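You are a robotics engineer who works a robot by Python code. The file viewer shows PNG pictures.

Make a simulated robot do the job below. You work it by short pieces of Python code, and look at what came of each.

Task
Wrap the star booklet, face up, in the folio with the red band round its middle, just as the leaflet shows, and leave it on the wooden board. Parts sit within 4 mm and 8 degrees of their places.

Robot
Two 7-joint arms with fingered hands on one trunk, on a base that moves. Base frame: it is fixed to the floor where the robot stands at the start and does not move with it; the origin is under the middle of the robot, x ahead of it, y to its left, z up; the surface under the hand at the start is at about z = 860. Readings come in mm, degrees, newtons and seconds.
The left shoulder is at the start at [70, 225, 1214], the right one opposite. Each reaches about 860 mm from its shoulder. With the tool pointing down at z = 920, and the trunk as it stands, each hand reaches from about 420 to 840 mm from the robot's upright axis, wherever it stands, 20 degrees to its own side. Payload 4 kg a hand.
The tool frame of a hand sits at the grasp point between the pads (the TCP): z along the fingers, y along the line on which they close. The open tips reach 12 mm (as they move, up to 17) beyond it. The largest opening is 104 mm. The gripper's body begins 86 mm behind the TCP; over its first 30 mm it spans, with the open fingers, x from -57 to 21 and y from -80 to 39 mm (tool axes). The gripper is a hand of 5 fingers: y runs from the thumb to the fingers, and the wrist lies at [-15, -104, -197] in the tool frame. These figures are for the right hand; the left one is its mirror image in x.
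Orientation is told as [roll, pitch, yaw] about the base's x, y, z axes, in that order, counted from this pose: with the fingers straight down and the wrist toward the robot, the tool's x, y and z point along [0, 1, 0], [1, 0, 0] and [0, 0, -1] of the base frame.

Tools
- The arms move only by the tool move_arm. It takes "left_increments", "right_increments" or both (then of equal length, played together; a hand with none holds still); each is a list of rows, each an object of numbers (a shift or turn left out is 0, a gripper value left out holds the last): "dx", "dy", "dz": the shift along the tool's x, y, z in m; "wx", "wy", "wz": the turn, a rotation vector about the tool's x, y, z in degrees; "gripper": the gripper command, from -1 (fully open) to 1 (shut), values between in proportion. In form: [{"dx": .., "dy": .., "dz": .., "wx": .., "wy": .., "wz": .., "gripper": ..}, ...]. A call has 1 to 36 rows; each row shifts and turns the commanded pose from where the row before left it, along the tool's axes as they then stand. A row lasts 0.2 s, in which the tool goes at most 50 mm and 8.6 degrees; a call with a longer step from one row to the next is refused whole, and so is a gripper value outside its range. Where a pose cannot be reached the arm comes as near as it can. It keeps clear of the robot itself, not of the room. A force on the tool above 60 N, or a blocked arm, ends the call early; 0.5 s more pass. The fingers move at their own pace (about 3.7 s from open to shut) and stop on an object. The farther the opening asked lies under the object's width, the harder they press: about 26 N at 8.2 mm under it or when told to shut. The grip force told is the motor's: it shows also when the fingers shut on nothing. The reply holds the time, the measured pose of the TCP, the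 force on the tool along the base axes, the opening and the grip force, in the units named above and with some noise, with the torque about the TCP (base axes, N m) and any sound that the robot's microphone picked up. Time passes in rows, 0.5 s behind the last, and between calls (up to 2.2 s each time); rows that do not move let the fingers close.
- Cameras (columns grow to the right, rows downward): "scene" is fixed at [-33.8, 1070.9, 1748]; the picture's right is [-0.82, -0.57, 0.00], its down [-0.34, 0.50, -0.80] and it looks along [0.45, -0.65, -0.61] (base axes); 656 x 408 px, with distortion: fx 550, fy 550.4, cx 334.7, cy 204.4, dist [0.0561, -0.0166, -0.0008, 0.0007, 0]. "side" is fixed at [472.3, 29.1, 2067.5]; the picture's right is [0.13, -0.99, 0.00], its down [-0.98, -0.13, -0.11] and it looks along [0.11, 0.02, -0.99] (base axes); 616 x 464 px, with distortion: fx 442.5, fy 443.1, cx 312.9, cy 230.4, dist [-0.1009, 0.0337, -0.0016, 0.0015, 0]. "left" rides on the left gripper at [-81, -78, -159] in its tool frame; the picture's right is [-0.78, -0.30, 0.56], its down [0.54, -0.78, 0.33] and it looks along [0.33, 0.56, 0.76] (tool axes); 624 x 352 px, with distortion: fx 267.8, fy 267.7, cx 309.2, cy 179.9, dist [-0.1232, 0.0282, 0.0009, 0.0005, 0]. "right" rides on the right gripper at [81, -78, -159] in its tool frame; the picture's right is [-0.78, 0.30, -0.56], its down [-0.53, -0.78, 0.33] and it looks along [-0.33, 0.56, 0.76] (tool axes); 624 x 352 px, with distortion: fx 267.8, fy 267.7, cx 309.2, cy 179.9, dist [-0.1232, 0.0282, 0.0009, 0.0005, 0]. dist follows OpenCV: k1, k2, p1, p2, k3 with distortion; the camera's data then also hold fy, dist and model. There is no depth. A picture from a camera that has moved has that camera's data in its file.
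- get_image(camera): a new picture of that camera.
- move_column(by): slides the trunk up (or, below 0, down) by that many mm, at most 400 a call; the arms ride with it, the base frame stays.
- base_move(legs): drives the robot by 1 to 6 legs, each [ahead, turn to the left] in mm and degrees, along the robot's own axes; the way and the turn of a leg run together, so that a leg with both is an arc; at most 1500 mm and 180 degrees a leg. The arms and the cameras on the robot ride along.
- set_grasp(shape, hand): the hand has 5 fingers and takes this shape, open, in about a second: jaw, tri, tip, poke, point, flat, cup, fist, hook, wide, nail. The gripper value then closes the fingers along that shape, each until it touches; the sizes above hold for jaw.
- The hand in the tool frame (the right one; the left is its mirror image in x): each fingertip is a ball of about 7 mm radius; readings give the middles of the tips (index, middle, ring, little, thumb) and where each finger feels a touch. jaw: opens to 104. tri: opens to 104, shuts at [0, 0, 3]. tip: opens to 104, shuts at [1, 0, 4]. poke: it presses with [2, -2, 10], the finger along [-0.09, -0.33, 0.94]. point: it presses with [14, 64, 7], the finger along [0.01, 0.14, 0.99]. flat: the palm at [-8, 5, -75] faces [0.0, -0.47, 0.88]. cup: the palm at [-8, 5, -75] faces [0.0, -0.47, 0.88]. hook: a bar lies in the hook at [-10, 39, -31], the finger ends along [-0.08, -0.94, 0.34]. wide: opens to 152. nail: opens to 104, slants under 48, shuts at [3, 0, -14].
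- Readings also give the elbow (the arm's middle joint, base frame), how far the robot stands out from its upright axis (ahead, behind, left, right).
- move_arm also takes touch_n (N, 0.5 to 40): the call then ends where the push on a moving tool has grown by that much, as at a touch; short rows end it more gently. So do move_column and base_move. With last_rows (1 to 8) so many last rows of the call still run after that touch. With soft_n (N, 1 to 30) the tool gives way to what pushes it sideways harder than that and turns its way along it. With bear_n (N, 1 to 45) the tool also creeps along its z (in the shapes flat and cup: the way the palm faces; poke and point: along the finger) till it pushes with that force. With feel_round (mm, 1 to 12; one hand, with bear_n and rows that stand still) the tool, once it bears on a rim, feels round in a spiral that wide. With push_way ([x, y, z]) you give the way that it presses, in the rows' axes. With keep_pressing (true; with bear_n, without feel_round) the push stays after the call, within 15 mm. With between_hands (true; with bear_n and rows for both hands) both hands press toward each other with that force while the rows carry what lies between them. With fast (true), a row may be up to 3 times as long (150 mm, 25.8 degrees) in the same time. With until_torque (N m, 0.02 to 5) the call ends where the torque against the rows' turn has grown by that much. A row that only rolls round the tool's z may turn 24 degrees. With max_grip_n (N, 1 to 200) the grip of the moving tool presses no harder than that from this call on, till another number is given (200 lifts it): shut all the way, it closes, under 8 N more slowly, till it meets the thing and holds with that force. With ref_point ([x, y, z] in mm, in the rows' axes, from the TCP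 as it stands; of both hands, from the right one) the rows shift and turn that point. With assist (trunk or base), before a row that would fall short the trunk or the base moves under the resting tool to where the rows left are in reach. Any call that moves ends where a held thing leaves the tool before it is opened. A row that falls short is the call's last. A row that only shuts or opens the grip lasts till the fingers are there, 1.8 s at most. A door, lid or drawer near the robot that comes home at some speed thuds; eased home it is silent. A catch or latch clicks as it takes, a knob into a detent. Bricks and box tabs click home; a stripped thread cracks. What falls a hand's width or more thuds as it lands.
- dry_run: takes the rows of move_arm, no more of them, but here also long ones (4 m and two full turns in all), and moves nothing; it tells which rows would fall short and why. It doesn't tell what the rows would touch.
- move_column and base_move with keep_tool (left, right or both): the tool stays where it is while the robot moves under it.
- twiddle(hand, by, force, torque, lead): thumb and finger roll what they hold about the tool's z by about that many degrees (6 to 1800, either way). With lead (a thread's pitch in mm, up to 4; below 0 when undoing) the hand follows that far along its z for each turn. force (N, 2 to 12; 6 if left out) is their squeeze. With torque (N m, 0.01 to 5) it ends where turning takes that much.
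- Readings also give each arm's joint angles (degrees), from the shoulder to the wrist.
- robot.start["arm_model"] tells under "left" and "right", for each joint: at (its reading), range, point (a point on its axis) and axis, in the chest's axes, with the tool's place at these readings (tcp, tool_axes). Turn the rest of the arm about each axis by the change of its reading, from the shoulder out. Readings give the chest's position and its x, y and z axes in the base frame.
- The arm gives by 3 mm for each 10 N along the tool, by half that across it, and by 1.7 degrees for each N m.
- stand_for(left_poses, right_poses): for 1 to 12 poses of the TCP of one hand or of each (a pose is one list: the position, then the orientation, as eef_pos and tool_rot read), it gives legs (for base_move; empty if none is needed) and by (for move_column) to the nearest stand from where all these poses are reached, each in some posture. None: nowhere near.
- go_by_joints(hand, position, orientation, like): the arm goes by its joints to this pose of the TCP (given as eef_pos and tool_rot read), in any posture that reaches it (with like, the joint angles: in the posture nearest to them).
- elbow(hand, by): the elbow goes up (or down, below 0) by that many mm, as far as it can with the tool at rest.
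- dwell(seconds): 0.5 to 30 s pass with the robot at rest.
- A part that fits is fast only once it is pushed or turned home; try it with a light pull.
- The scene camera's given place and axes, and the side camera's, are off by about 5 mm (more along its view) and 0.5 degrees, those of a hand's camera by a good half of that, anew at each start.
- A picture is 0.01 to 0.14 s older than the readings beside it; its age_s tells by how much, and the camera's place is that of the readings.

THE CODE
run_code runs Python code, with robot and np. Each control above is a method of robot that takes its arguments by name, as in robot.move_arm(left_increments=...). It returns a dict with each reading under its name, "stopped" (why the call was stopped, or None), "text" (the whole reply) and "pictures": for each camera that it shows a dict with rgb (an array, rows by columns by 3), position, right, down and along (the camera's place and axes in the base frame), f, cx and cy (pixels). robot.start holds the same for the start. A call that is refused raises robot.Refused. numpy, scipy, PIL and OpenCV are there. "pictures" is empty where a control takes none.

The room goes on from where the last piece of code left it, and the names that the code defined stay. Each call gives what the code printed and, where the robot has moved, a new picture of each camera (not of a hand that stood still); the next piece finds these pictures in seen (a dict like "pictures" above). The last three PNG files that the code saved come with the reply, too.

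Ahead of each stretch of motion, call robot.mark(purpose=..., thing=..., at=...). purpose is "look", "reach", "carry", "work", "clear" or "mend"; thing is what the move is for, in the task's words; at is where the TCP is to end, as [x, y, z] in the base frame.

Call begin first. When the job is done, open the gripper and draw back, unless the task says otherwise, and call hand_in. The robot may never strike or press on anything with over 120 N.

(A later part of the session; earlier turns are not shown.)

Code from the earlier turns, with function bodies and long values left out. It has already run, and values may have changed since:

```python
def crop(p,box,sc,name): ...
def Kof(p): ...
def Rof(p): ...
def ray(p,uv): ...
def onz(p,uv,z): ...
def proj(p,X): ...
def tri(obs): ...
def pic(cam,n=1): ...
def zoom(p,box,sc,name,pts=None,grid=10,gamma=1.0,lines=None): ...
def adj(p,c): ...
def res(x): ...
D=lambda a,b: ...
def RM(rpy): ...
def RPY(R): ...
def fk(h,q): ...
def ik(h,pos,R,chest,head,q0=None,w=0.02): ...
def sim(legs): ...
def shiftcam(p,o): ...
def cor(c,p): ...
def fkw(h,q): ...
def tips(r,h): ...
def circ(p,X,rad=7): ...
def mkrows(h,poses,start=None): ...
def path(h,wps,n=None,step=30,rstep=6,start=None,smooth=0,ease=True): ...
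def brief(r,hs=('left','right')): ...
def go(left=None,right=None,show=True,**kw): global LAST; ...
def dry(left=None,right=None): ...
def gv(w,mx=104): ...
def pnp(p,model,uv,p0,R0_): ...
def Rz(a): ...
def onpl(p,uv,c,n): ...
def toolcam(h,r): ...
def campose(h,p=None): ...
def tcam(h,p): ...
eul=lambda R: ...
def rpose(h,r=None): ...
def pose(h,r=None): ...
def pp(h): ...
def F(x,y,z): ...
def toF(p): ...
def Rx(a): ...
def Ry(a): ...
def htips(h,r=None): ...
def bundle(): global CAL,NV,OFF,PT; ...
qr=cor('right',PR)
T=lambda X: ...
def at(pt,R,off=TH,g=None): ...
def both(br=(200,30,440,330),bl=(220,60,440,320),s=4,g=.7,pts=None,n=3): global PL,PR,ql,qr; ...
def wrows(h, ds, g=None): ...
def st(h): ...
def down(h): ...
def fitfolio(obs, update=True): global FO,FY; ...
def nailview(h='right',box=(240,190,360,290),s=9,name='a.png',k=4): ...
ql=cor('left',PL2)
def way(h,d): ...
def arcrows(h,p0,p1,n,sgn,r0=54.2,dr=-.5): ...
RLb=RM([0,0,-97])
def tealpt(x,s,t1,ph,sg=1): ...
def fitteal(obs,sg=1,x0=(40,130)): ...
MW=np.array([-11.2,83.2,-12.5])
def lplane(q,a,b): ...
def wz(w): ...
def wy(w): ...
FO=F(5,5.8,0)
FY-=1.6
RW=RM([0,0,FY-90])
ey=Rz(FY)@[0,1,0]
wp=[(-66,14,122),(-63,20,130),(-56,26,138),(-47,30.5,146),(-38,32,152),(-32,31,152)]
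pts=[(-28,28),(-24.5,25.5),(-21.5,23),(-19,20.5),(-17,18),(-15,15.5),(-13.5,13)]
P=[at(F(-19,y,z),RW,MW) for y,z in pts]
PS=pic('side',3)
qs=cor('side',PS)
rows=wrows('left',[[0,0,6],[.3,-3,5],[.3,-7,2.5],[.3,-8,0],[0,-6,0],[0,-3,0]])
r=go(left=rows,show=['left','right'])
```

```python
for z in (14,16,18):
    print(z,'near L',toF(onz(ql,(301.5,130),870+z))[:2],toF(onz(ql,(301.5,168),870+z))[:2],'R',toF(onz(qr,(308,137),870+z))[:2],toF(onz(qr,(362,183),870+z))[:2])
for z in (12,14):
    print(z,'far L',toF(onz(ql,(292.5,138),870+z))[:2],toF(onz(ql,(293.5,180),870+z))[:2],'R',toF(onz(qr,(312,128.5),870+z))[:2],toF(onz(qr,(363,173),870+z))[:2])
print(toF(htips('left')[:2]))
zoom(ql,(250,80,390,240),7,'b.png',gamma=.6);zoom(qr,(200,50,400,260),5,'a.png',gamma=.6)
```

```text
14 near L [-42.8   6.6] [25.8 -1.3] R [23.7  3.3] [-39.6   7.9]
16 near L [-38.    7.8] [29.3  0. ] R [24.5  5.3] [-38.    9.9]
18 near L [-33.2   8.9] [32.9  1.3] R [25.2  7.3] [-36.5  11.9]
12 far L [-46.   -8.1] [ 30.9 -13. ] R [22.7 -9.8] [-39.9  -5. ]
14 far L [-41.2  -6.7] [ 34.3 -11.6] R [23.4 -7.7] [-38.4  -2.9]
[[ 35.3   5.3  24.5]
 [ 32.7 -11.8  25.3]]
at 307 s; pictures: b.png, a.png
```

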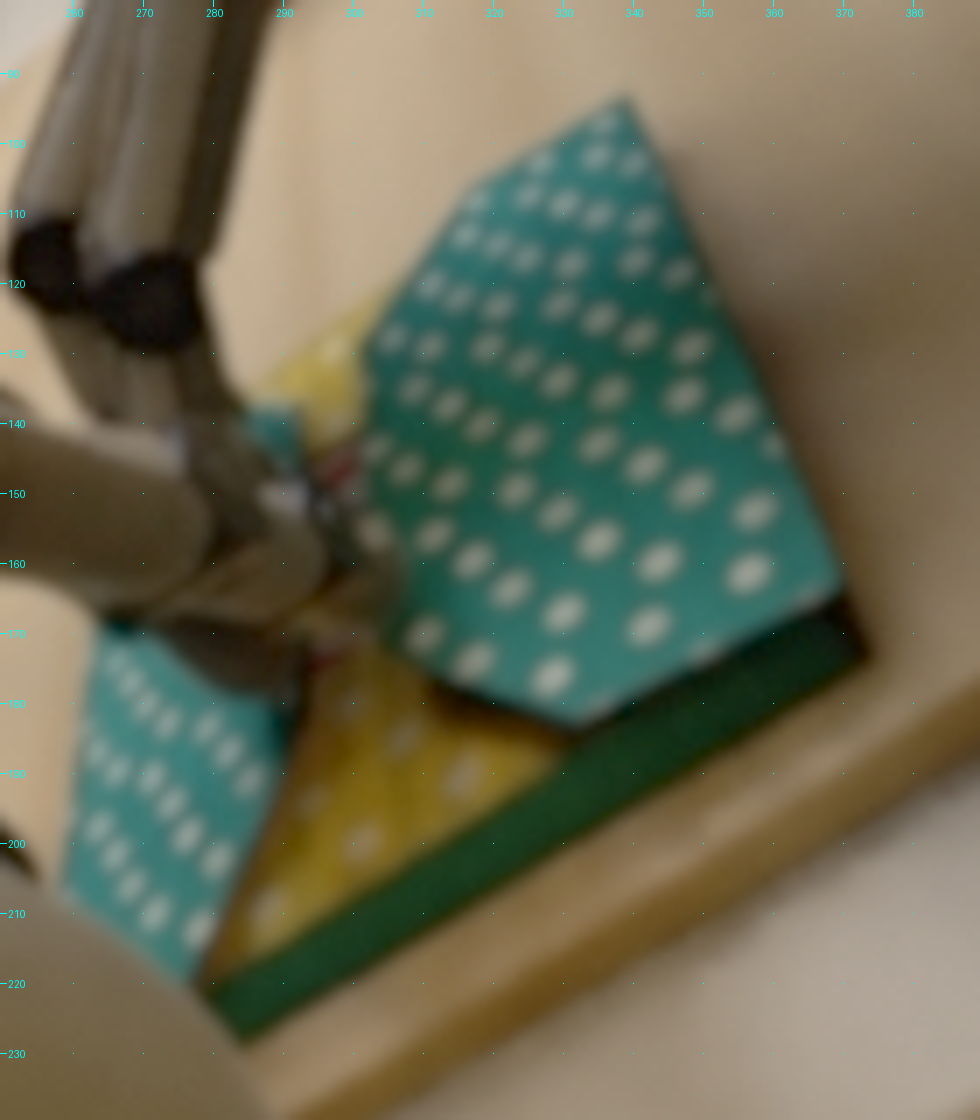

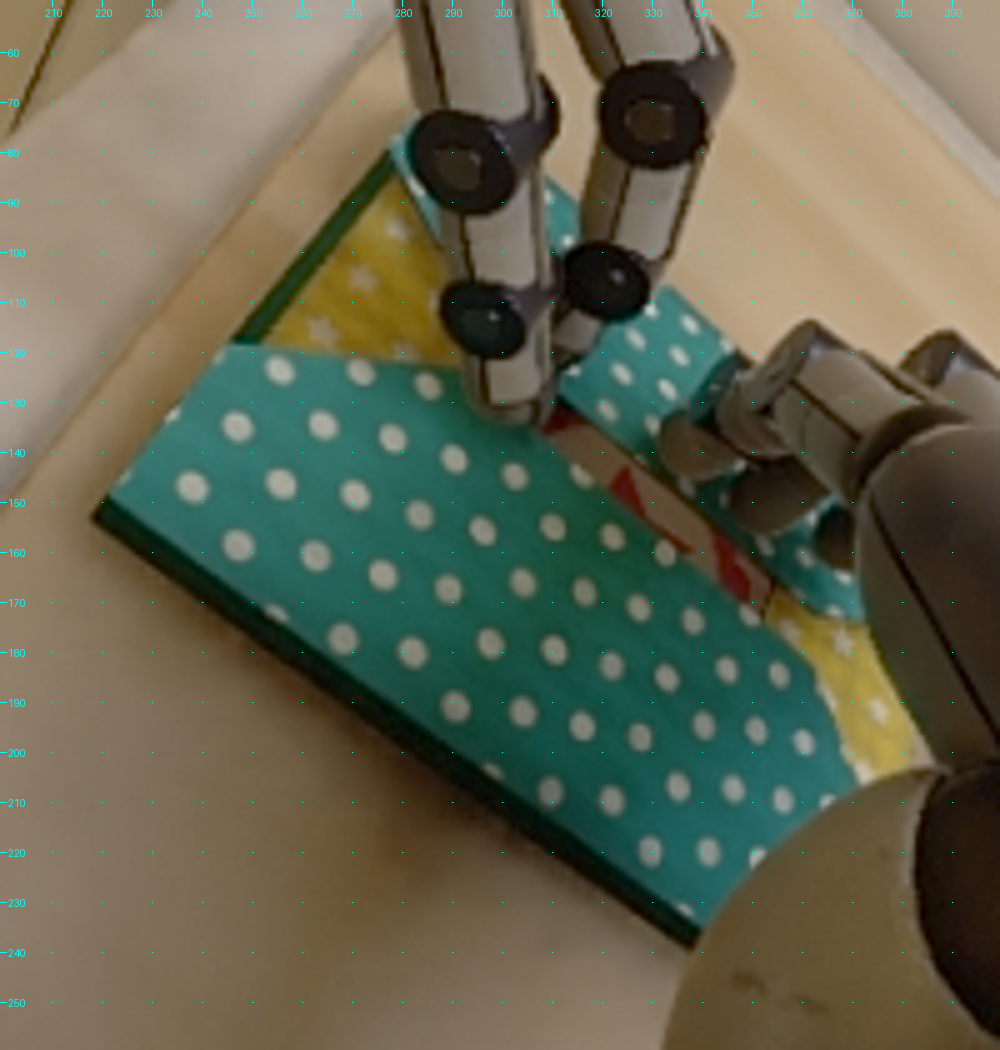

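```python
rows=wrows('left',[[-.5,-.8,-2],[-.5,-.7,-2],[0,0,-1]])+[{'dx':0.}]*5
r=go(left=rows,bear_n=5,push_way=down('left'),keep_pressing=True,show=['left','right']);st('left');print(toF(htips('left')[:2]))
both(br=(240,80,400,220),bl=(220,110,360,250),s=7,pts=[])
```

```text
t 309.4 stopped None
   left_eef_pos: [700.7, 584.7, 870.0]
   left_tool_rot: [0.4, -21.5, -97.6]
   left_ft_force: [-1.5, 1.9, 5.2]
   left_mean force: [-0.85, 1.41, 5.41]
   left_still pressing with: 5
   left_grip_width: 102.1
   left_grip_force: 0.0
   left_fingertips: [[-8.7, 58.5, 3.0], [7.8, 60.6, 4.7], [24.9, -6.7, -54.6], [36.6, -7.6, -61.4], [-0.6, -59.1, 2.0]]
   left_touch: [-, [5.3, 62.5, 10.9], -, -, -]
   left_joint angles: [34.2, 32.3, -20.8, 71.9, 95.8, -86.6, -79.2]
   right_eef_pos: [616.6, 493.2, 874.7]
   right_tool_rot: [-0.4, -1.2, -5.0]
   right_ft_force: [0.1, -0.7, 6.1]
   right_mean force: [1.2, -0.91, 6.15]
   right_grip_width: 151.6
   right_grip_force: 0.1
   right_fingertips: [[5.1, 83.2, -15.0], [-10.7, 83.2, -13.2], [-28.1, 83.1, -16.9], [-46.1, 76.8, -36.1], [0.1, -84.0, -15.0]]
   right_touch: [-, [-7.5, 87.2, -5.6], -, -, -]
   right_joint angles: [75.0, 4.0, -100.8, 98.6, 35.1, -85.2, 97.8]
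   left joints allow a turn about the tool's z of: [100.0, -160.0]
left TCP [88.2 -6.8  2.6] index [33.1  4.5 21.2] thumb [142.5  -8.8 -20.8]
  touch [None, array([25.9, -9.2, 15.3]), None, None, None]
[[ 33.1   4.5  21.2]
 [ 29.8 -11.9  20.4]]
at 309 s; pictures: scene, left, side, a.png, b.png
```

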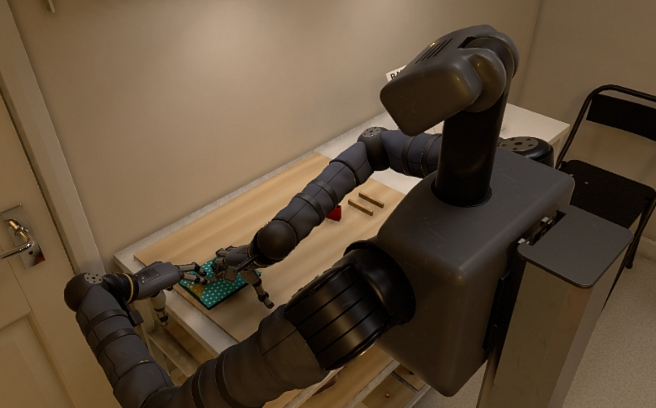

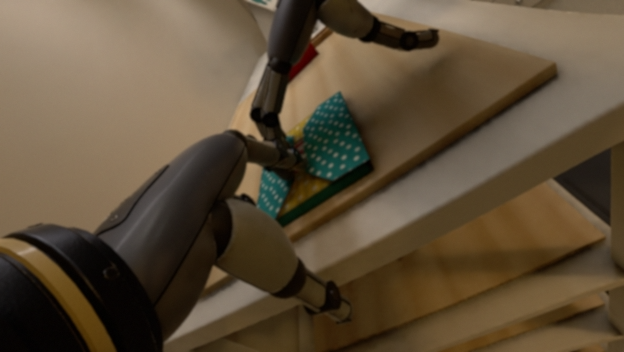

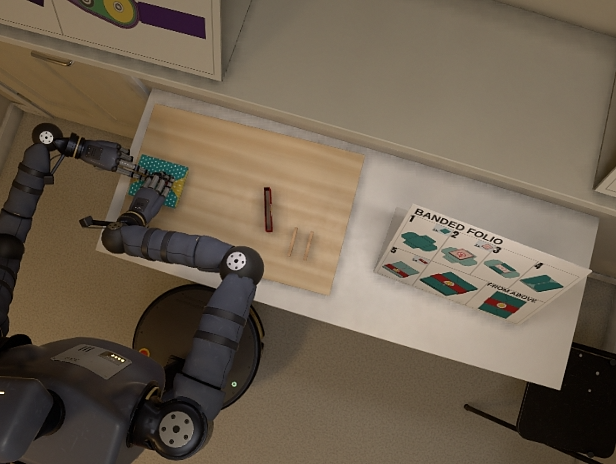

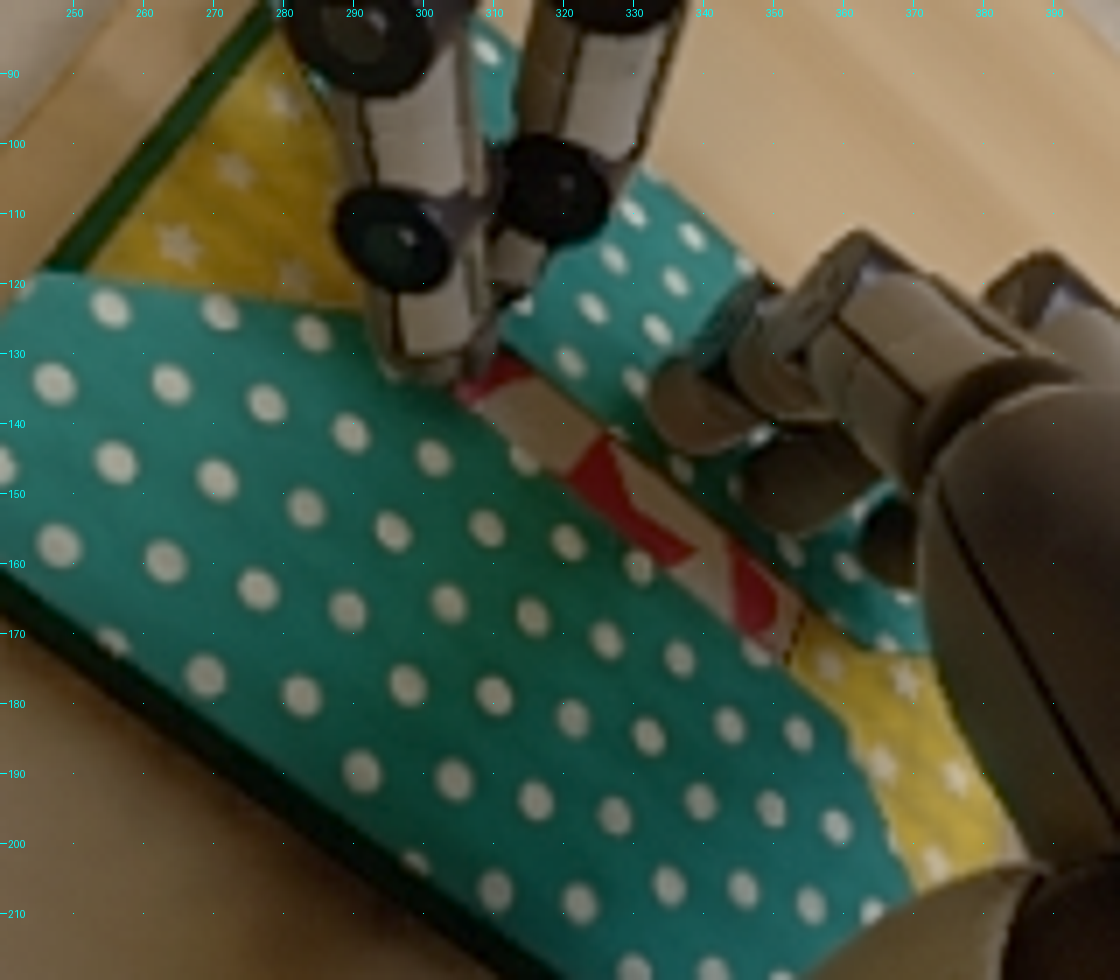

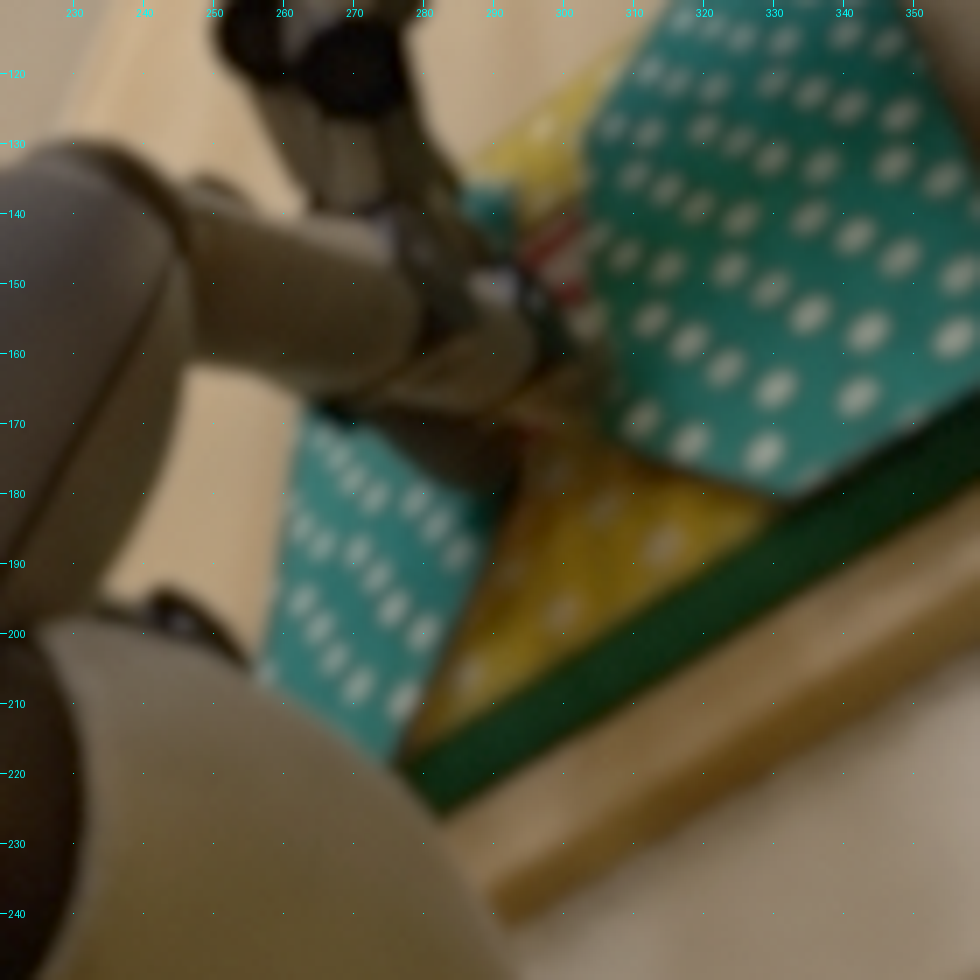

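```python
rows=wrows('left',[[0.2,.8,0]]*3)+[{'dx':0.}]
r=go(left=rows,bear_n=5,push_way=down('left'),keep_pressing=True,show=['left']);st('left')
both(br=(200,50,400,260),bl=(250,80,390,240),s=5,pts=[],g=.6)
a=onz(qr,(218,153),869.5);b=onz(qr,(338,239),869.5);print(toF(a),toF(b),np.degrees(np.arctan2(*(a-b)[1::-1])))
```

```text
t 310.5 stopped None
   left_eef_pos: [699.3, 583.4, 872.5]
   left_tool_rot: [0.3, -21.4, -97.5]
   left_ft_force: [-0.2, -1.2, 4.7]
   left_still pressing with: 5
   left_grip_width: 102.1
   left_grip_force: 0.1
   left_fingertips: [[-8.7, 58.5, 3.0], [9.1, 58.9, 3.6], [24.9, -6.7, -54.6], [36.6, -7.6, -61.4], [-0.6, -59.1, 2.0]]
   left_touch: [-, [6.2, 61.5, 11.1], -, -, -]
   left_joint angles: [33.8, 32.5, -20.7, 72.6, 95.8, -86.4, -78.8]
   left joints allow a turn about the tool's z of: [110.0, -160.0]
left TCP [88.1 -3.3  2.4] index [33.   7.8 20.9] thumb [142.4  -5.1 -21. ]
  touch [None, array([26.6, -6.9, 14.5]), None, None, None]
[75.  53.7 -0.5] [-39.   60.6  -0.5] 81.62786130007889
at 311 s; pictures: scene, side, a.png, b.png
```

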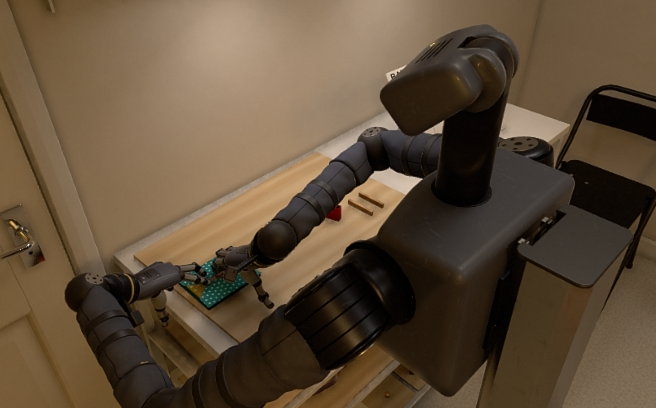

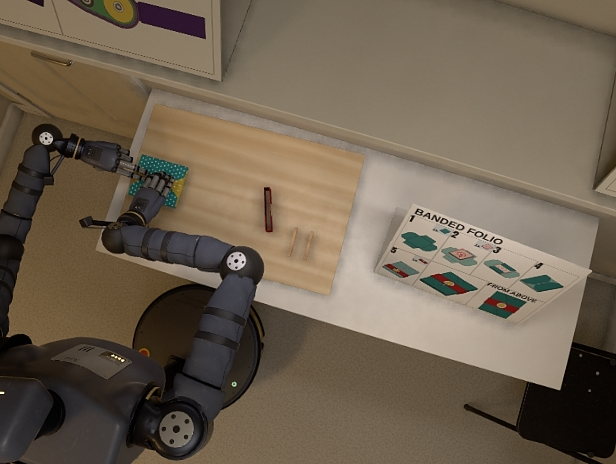

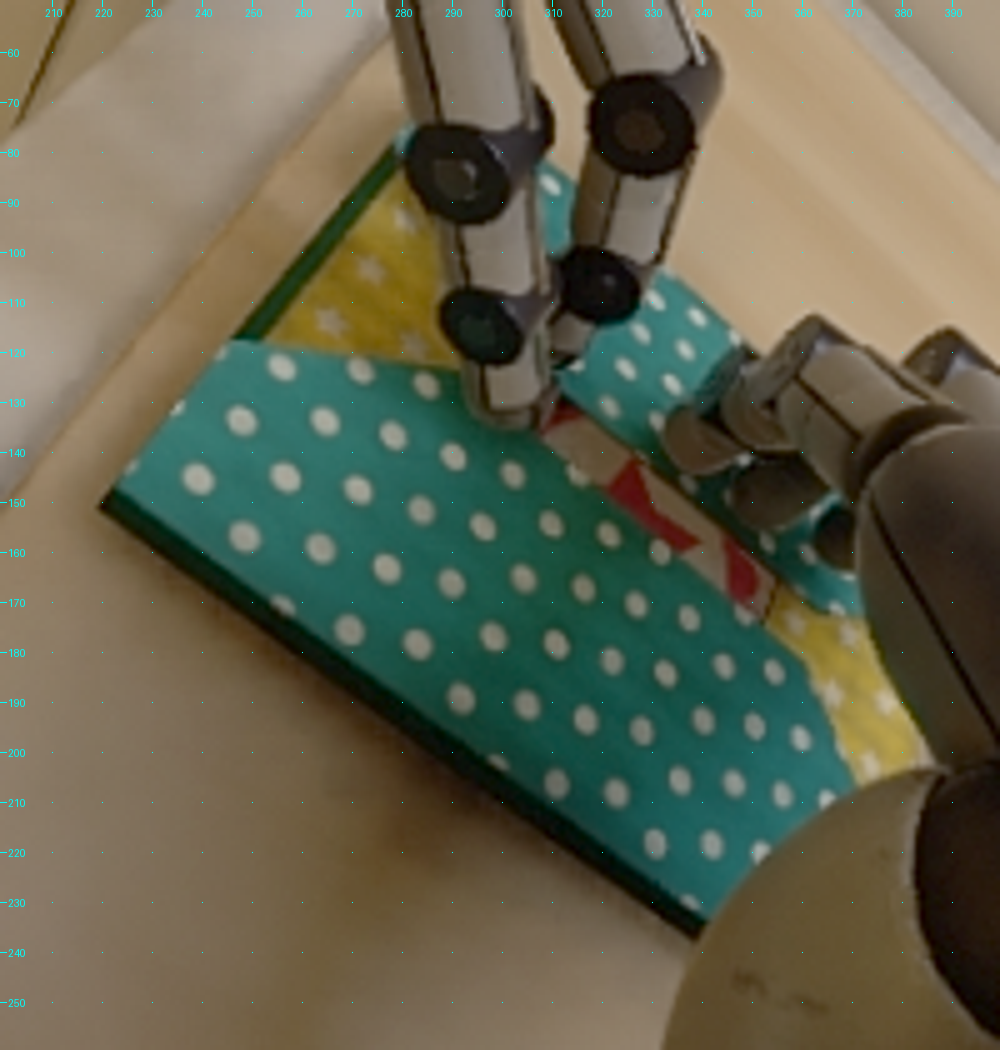

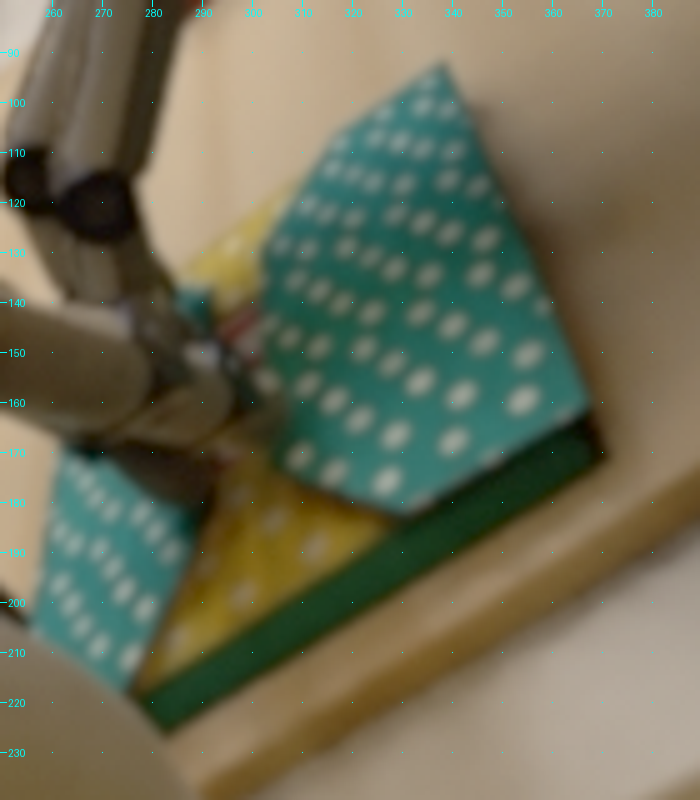

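```python
FO=F(1.3,1.2,0);FY-=3.8;RW=RM([0,0,FY-90]);ex=Rz(FY)@[1,0,0];ey=Rz(FY)@[0,1,0];print(FO,FY)
st('right')
wp=[(-19,27,152),(-34,30,146),(-52,28,140),(-67,24,134),(-73,19,130),(-73,15.5,130)]
P=[at(F(-10,y,z),RW@Rx(-1),np.array([0,wy(w),wz(w)]),gv(w,152)) for y,z,w in wp]
robot.mark(purpose='reach',thing='creases of the long flaps',at=F(-10,-1,6).tolist())
r=go(right=mkrows('right',P)+[{'dx':0.}],max_grip_n=16,show=['left','right'])
print(toF(htips('right')));st('right');st('left')
both(br=(140,60,420,350),bl=(220,80,400,260),s=4,pts=[])
```

```text
[684.8 496.  870. ] 81.29208993944803
right TCP [-12.5  66.7   3.6] index [ -2.  -15.7  20. ] thumb [-17.8 150.8  17.1]
  touch [None, array([-15.2, -20.3,  11. ]), None, None, None]
t 312.4 stopped None
   left_eef_pos: [698.0, 583.8, 870.5]
   left_tool_rot: [0.3, -21.5, -97.3]
   left_ft_force: [0.8, -0.7, 6.1]
   left_still pressing with: 5
   left_grip_width: 102.1
   left_grip_force: 0.1
   left_fingertips: [[-8.7, 58.5, 3.0], [9.4, 59.4, 3.3], [24.9, -6.7, -54.6], [36.6, -7.6, -61.4], [-0.6, -59.1, 2.0]]
   left_touch: [-, [3.5, 61.7, 10.8], -, -, -]
   left_joint angles: [33.7, 32.5, -20.6, 72.7, 95.8, -86.3, -78.7]
   right_eef_pos: [683.7, 486.5, 875.5]
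   right_tool_rot: [0.0, 0.0, -8.4]
   right_ft_force: [0.7, 0.2, 0.5]
   right_grip_width: 129.9
   right_grip_force: 0.1
   right_fingertips: [[5.4, 71.0, -4.5], [-11.3, 70.7, -3.8], [-28.3, 72.6, -8.5], [-43.1, 69.4, -28.5], [0.6, -71.3, -6.4]]
   right_joint angles: [75.7, 2.1, -98.1, 84.7, 38.7, -78.8, 91.1]
   right joints allow a turn about the tool's z of: [60.0, -140.0]
[[ -3.7 -70.5  10. ]
 [-20.4 -70.3   9.3]
 [-37.4 -72.3  13.9]
 [-52.3 -69.1  33.9]
 [ -9.   71.7  12. ]]
right TCP [-9.3  0.4  5.6] index [ -3.7 -70.5  10. ] thumb [-9.  71.7 12. ]
left TCP [87.5 -0.6  1.4] index [31.8  6.6 20.1] thumb [141.8   1.4 -22.1]
  touch [None, array([26.3, -5.7, 14. ]), None, None, None]
at 312 s; pictures: scene, right, side, a.png, b.png
```

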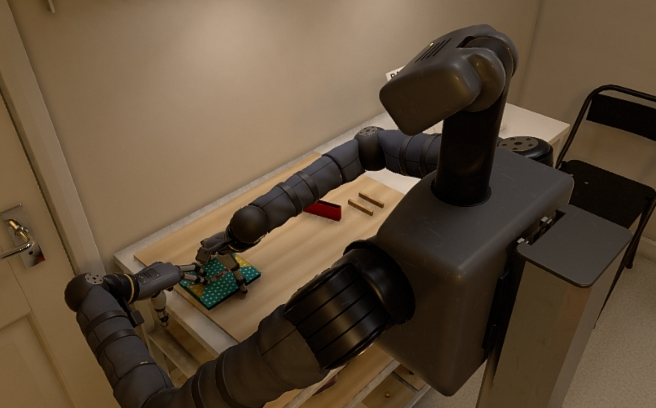

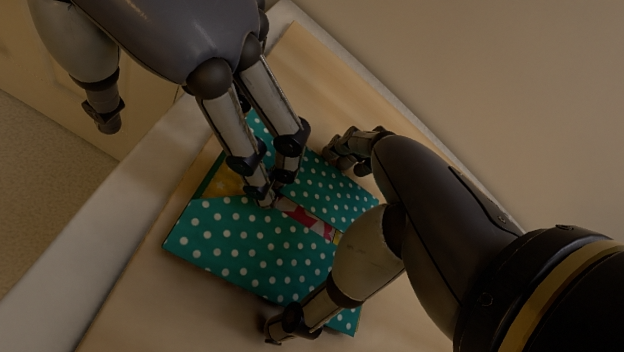

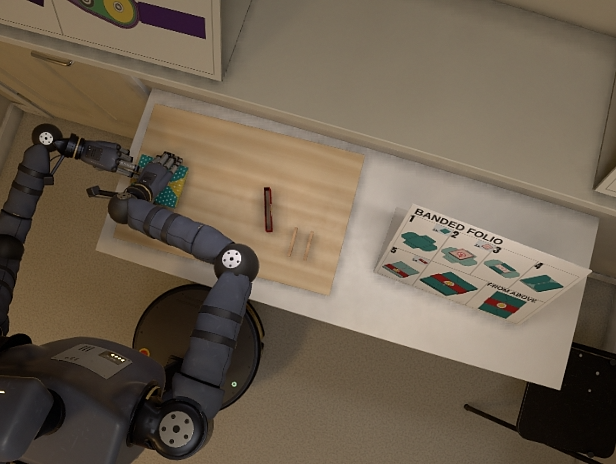

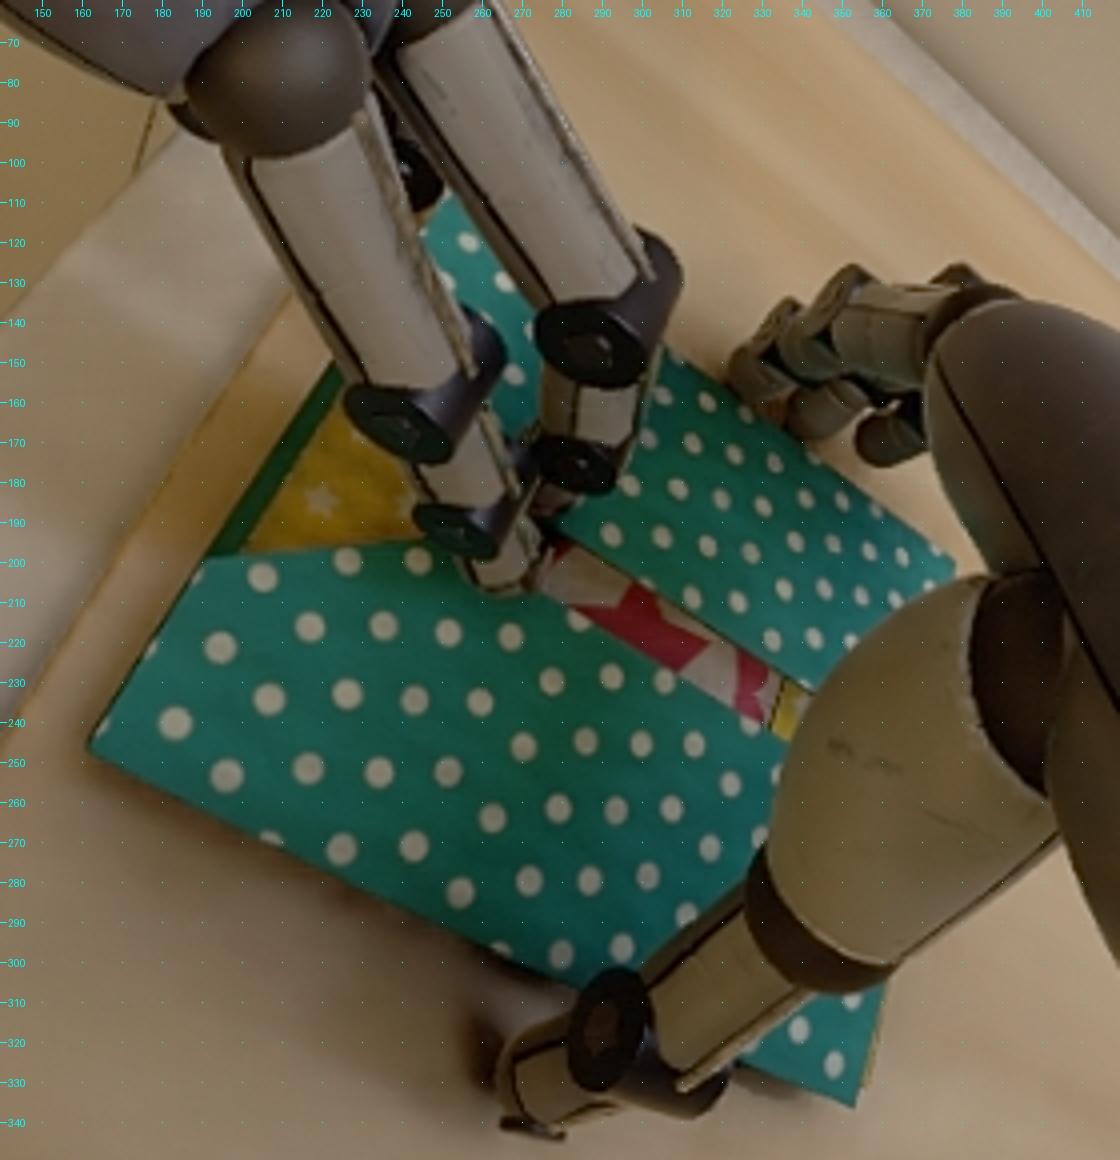

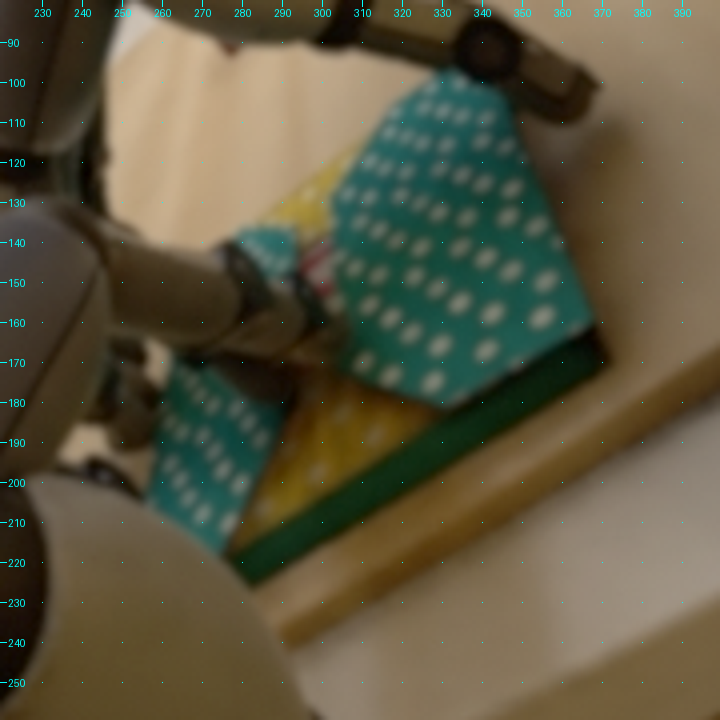

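```python
robot.mark(purpose='work',thing='creases of the long flaps',at=F(-9,0,12).tolist())
rows=wrows('right',[[0,-1.7,1.7]]);rows[0]['gripper']=gv(123,152)
r=go(right=rows+[{'gripper':1.}]+[{'dx':0.}]*2,max_grip_n=12,show=['right']);st('right')
r=go(left=[{'dx':0.}]*4,bear_n=2.5,push_way=down('left'),keep_pressing=True,show=['left','right'])
st('right');st('left')
both(br=(140,60,420,350),bl=(220,80,400,260),s=4,pts=[])
```

```text
t 315.1 stopped None
   right_eef_pos: [683.9, 487.1, 880.1]
   right_tool_rot: [0.1, -0.4, -8.4]
   right_ft_force: [-1.4, 0.2, 7.4]
   right_mean force: [-2.01, -0.39, 7.03]
   right_grip_width: 103.6
   right_grip_force: 12.2
   right_fingertips: [[6.2, 54.5, 4.0], [-11.1, 56.1, 3.5], [-27.9, 59.8, -1.3], [-43.7, 51.0, -16.5], [0.7, -62.3, -0.4]]
   right_touch: [[5.8, 50.7, 2.0], [-11.1, 50.7, 4.6], -, -, [-0.1, -56.8, 0.1]]
   right_joint angles: [76.0, 2.1, -97.7, 84.6, 38.8, -78.8, 90.8]
   right joints allow a turn about the tool's z of: [60.0, -140.0]
right TCP [-10.   -2.4   9.5] index [ -3.6 -56.9   5.9] thumb [-9.5 59.9  9.5]
  touch [array([ -4. , -53. ,   7.9]), array([-20.9, -53.1,   5.2]), None, None, array([-10.3,  54.4,   9. ])]
t 316.4 stopped None
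   left_eef_pos: [697.8, 583.3, 867.7]
   left_tool_rot: [0.2, -21.1, -97.4]
   left_ft_force: [0.4, 2.5, 1.7]
   left_mean force: [-0.5, 1.3, 3.0]
   left_still pressing with: 2.5
   left_grip_width: 101.8
   left_grip_force: 0.0
   left_fingertips: [[-8.7, 58.5, 3.0], [8.4, 59.1, 3.3], [24.9, -6.7, -54.6], [36.6, -7.6, -61.4], [-0.6, -59.1, 2.0]]
   left_touch: [[-9.9, 57.5, 8.0], [12.2, 60.3, 10.0], -, -, -]
   left_joint angles: [33.6, 32.5, -20.9, 72.6, 95.5, -86.3, -78.9]
   right_eef_pos: [684.1, 487.0, 880.2]
   right_tool_rot: [0.1, -0.4, -8.3]
   right_ft_force: [-1.8, -0.9, 8.3]
   right_mean force: [-1.53, -0.62, 7.64]
   right_grip_width: 103.0
   right_grip_force: 11.4
   right_fingertips: [[6.2, 54.5, 4.0], [-11.1, 56.1, 3.5], [-26.8, 55.2, 1.2], [-43.0, 49.7, -14.8], [0.7, -62.3, -0.4]]
   right_touch: [[5.8, 50.3, 2.4], [-11.5, 49.6, 5.2], [-27.0, 50.3, 1.8], -, [0.3, -57.1, 0.2]]
   right_joint angles: [76.1, 2.1, -97.7, 84.6, 38.9, -78.7, 90.7]
   left joints allow a turn about the tool's z of: [100.0, -160.0]
right TCP [-10.1  -2.6   9.7] index [ -3.6 -57.1   6. ] thumb [-9.7 59.7  9.7]
  touch [array([ -4. , -52.9,   7.6]), array([-21.3, -52.3,   4.7]), array([-36.8, -53. ,   8.1]), None, array([-10. ,  54.5,   9.1])]
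left TCP [88.7 -0.3 -1.5] index [32.8  7.1 16.6] thumb [143.1   1.6 -24.6]
  touch [array([31.9,  8.2, 11.6]), array([ 29.1, -13.9,  10.8]), None, None, None]
at 316 s; pictures: scene, right, left, side, a.png, b.png
```

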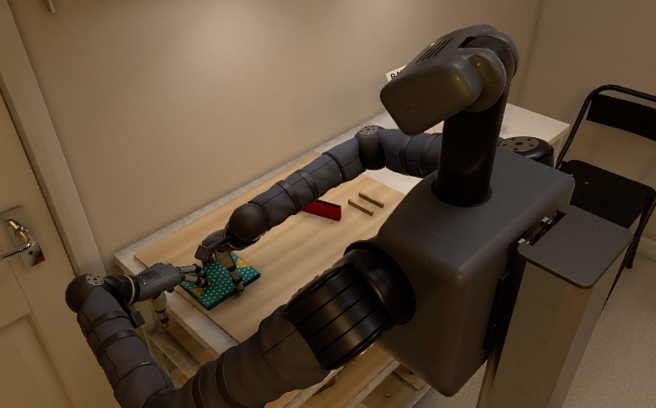

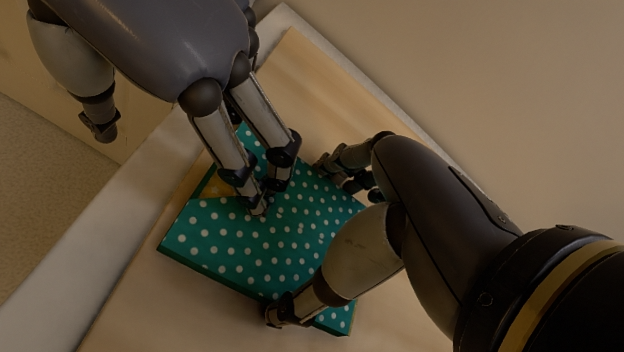

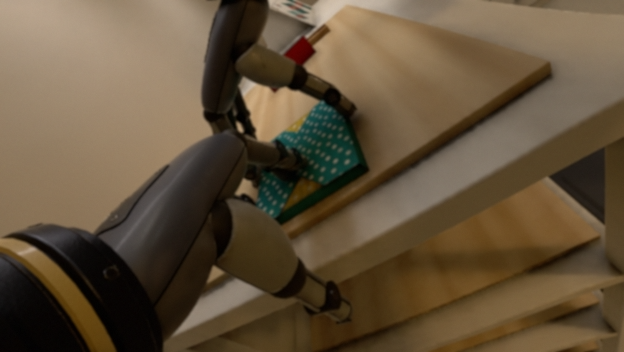

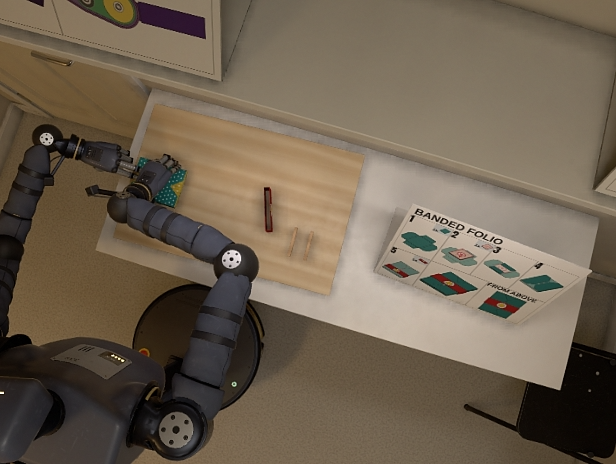

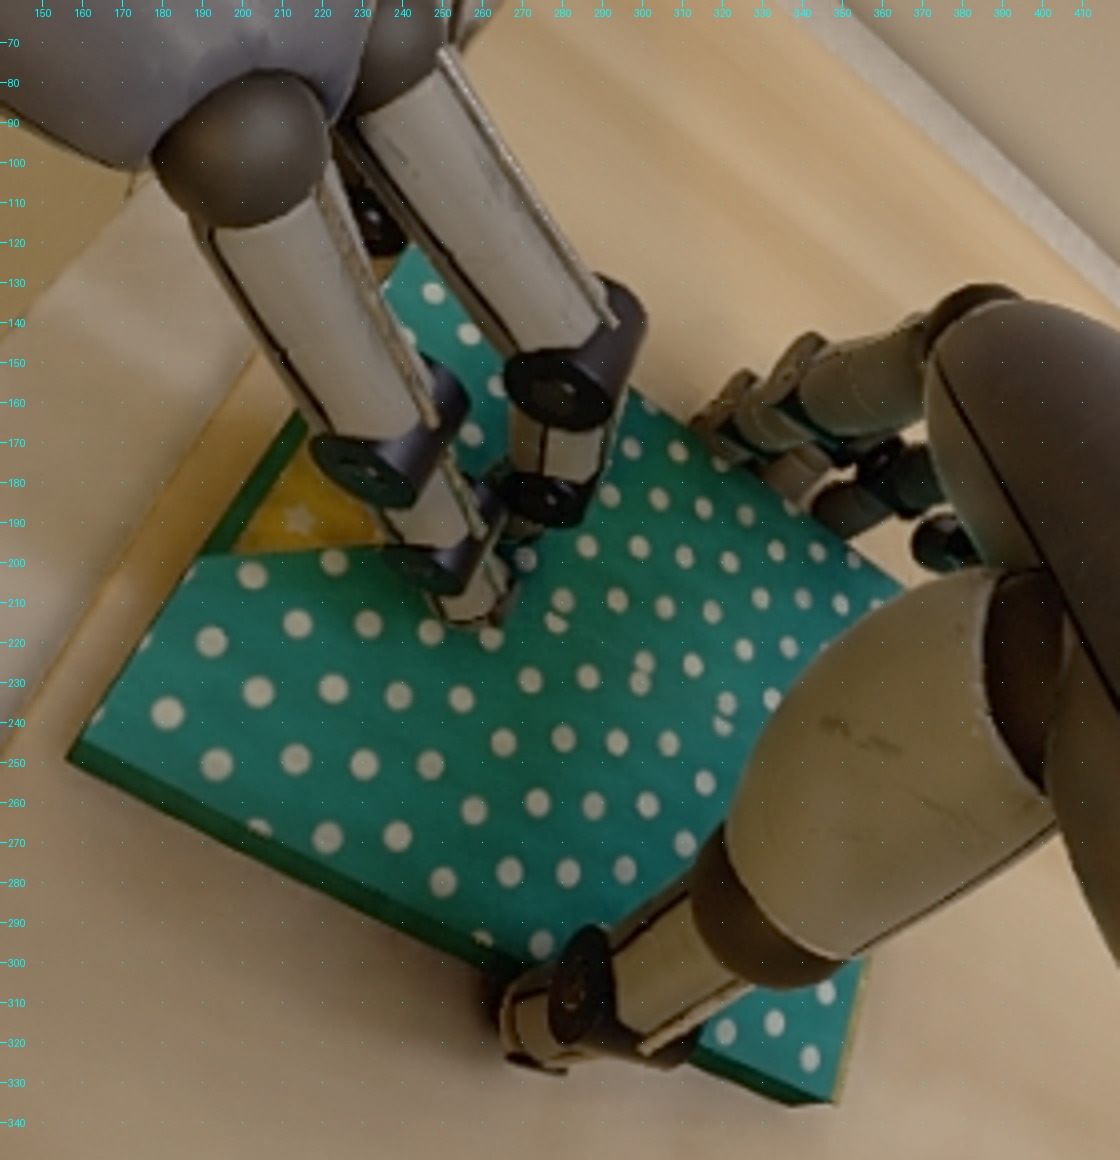

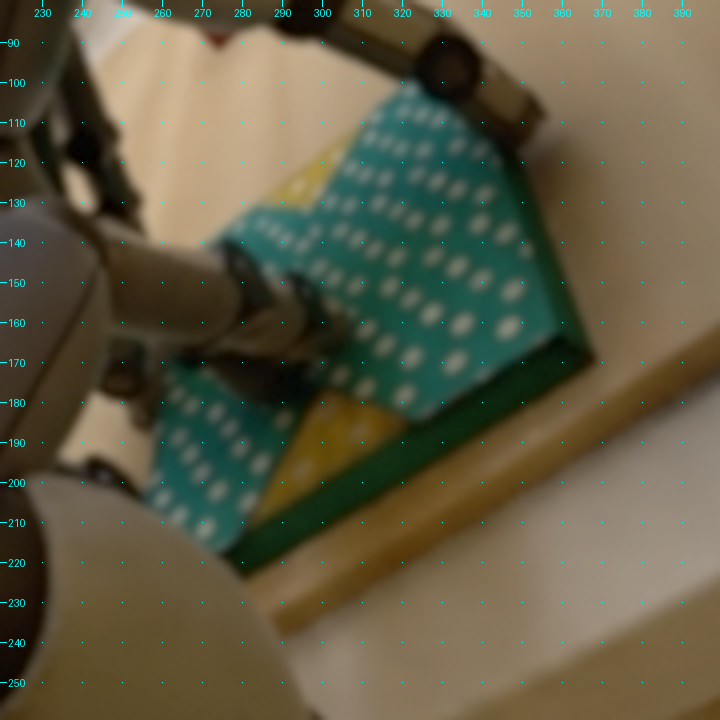

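```python
both(br=(60,120,380,352),bl=(220,60,560,260),s=3.5,pts=[])
for nm,uv,z in [('bNL',(156,249),-.5),('bNR',(337,336),-.5),('ohL',(160,244.5),10.8),('ohR',(348,335),10.8),('board',(140,248),-1),('board',(203,149),-1),('board',(78,347),-1),('board',(290,27),-1),('table',(0,323),-10),('table',(140,141),-10),('table',(283,3),-10)]:
    print(nm,toF(onz(qr,uv,870+z)))
for nm,uv,z in [('bNL',(368,169),-.5),('board',(548,63),-1),('board',(400,161),-1),('board',(288,231),-1)]:
    print('L',nm,toF(onz(ql,uv,870+z)))
print([j['range'] for j in robot.start['arm_model']['left']['joints']] if 'joints' in robot.start['arm_model']['left'] else robot.start['arm_model']['left'])
IXT=np.array([-8.7,58.5,3.]);ib=htips('left')[0]
dry(left=[at(ib+65*ex,RLb@Rx(-34),IXT),at(ib+65*ex-[0,0,8],RLb@Rx(-34),IXT)],right=[(pose('right')[0]+54*ex,RM([0,0,-7.1])),(pose('right')[0]+74*ex,RM([0,0,-7.1])@Ry(-14))])
print(RPY(RM([0,0,-7.1])@Ry(-14)),(RM([0,0,-7.1])@Ry(-14))[:,2])
zoom(qr,(250,180,350,260),11,'c.png',gamma=.6)
```

```text
bNL [71.6 55.2 -0.5]
bNR [-68.4  56.7  -0.5]
ohL [71.1 53.9 10.8]
ohR [-68.7  54.8  10.8]
board [79.3 58.7 -1. ]
board [ 81.9 -17.2  -1. ]
board [ 78.5 111.5  -1. ]
board [  87.7 -210.3   -1. ]
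table [112.8 113.6 -10. ]
table [118.8  -1.  -10. ]
table [ 113.8 -258.4  -10. ]
L bNL [68.5 54.4 -0.5]
L board [ 76.  179.7  -1. ]
L board [79.1 76.4 -1. ]
L board [ 80.1 -22.5  -1. ]
{'at': [46.66, 70.48, -6.82, 125.45, 75.95, -103.75, 36.63], 'range': [[-66.0, 170.0], [-23.0, 147.0], [-147.0, 147.0], [2.0, 144.0], [-164.0, 164.0], [-115.0, 115.0], [-172.0, 172.0]], 'point': [[69.8, 154.8, 0.1], [69.8, 224.8, 0.1], [93.8, 318.2, -22.6], [165.2, 535.1, -62.6], [225.7, 492.5, 6.5], [327.0, 370.5, 145.3], [360.1, 370.5, 101.4]], 'axis': [[0.0, -1.0, -0.0001], [0.6862, -0.0001, 0.7274], [-0.2431, -0.9426, 0.2292], [0.5992, -0.3317, -0.7287], [-0.4804, 0.5791, -0.6587], [-0.4758, -0.803, -0.359], [-0.6015, -0.0007, 0.7989]], 'slides': [False, False, False, False, False, False, False], 'tcp': [431.4, 355.6, -52.0], 'tool_axes': [[-0.001, 1.0, 0.0001], [1.0, 0.001, -0.0004], [-0.0004, 0.0001, -1.0]]}
every row is in reach
left fingertips at the last pose, as now bent (base frame): [[691.0, 594.0, 878.0], [709.0, 592.0, 878.0], [736.0, 677.0, 889.0], [748.0, 679.0, 894.0], [712.0, 691.0, 813.0]]
right fingertips at the last pose, as now bent (base frame): [[752.0, 557.0, 870.0], [751.0, 540.0, 875.0], [748.0, 526.0, 881.0], [742.0, 515.0, 901.0], [635.0, 567.0, 877.0]]
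[-14.    0.   -7.1] [-0.  -0.2 -1. ]
at 316 s; pictures: scene, side, a.png, b.png, c.png
```

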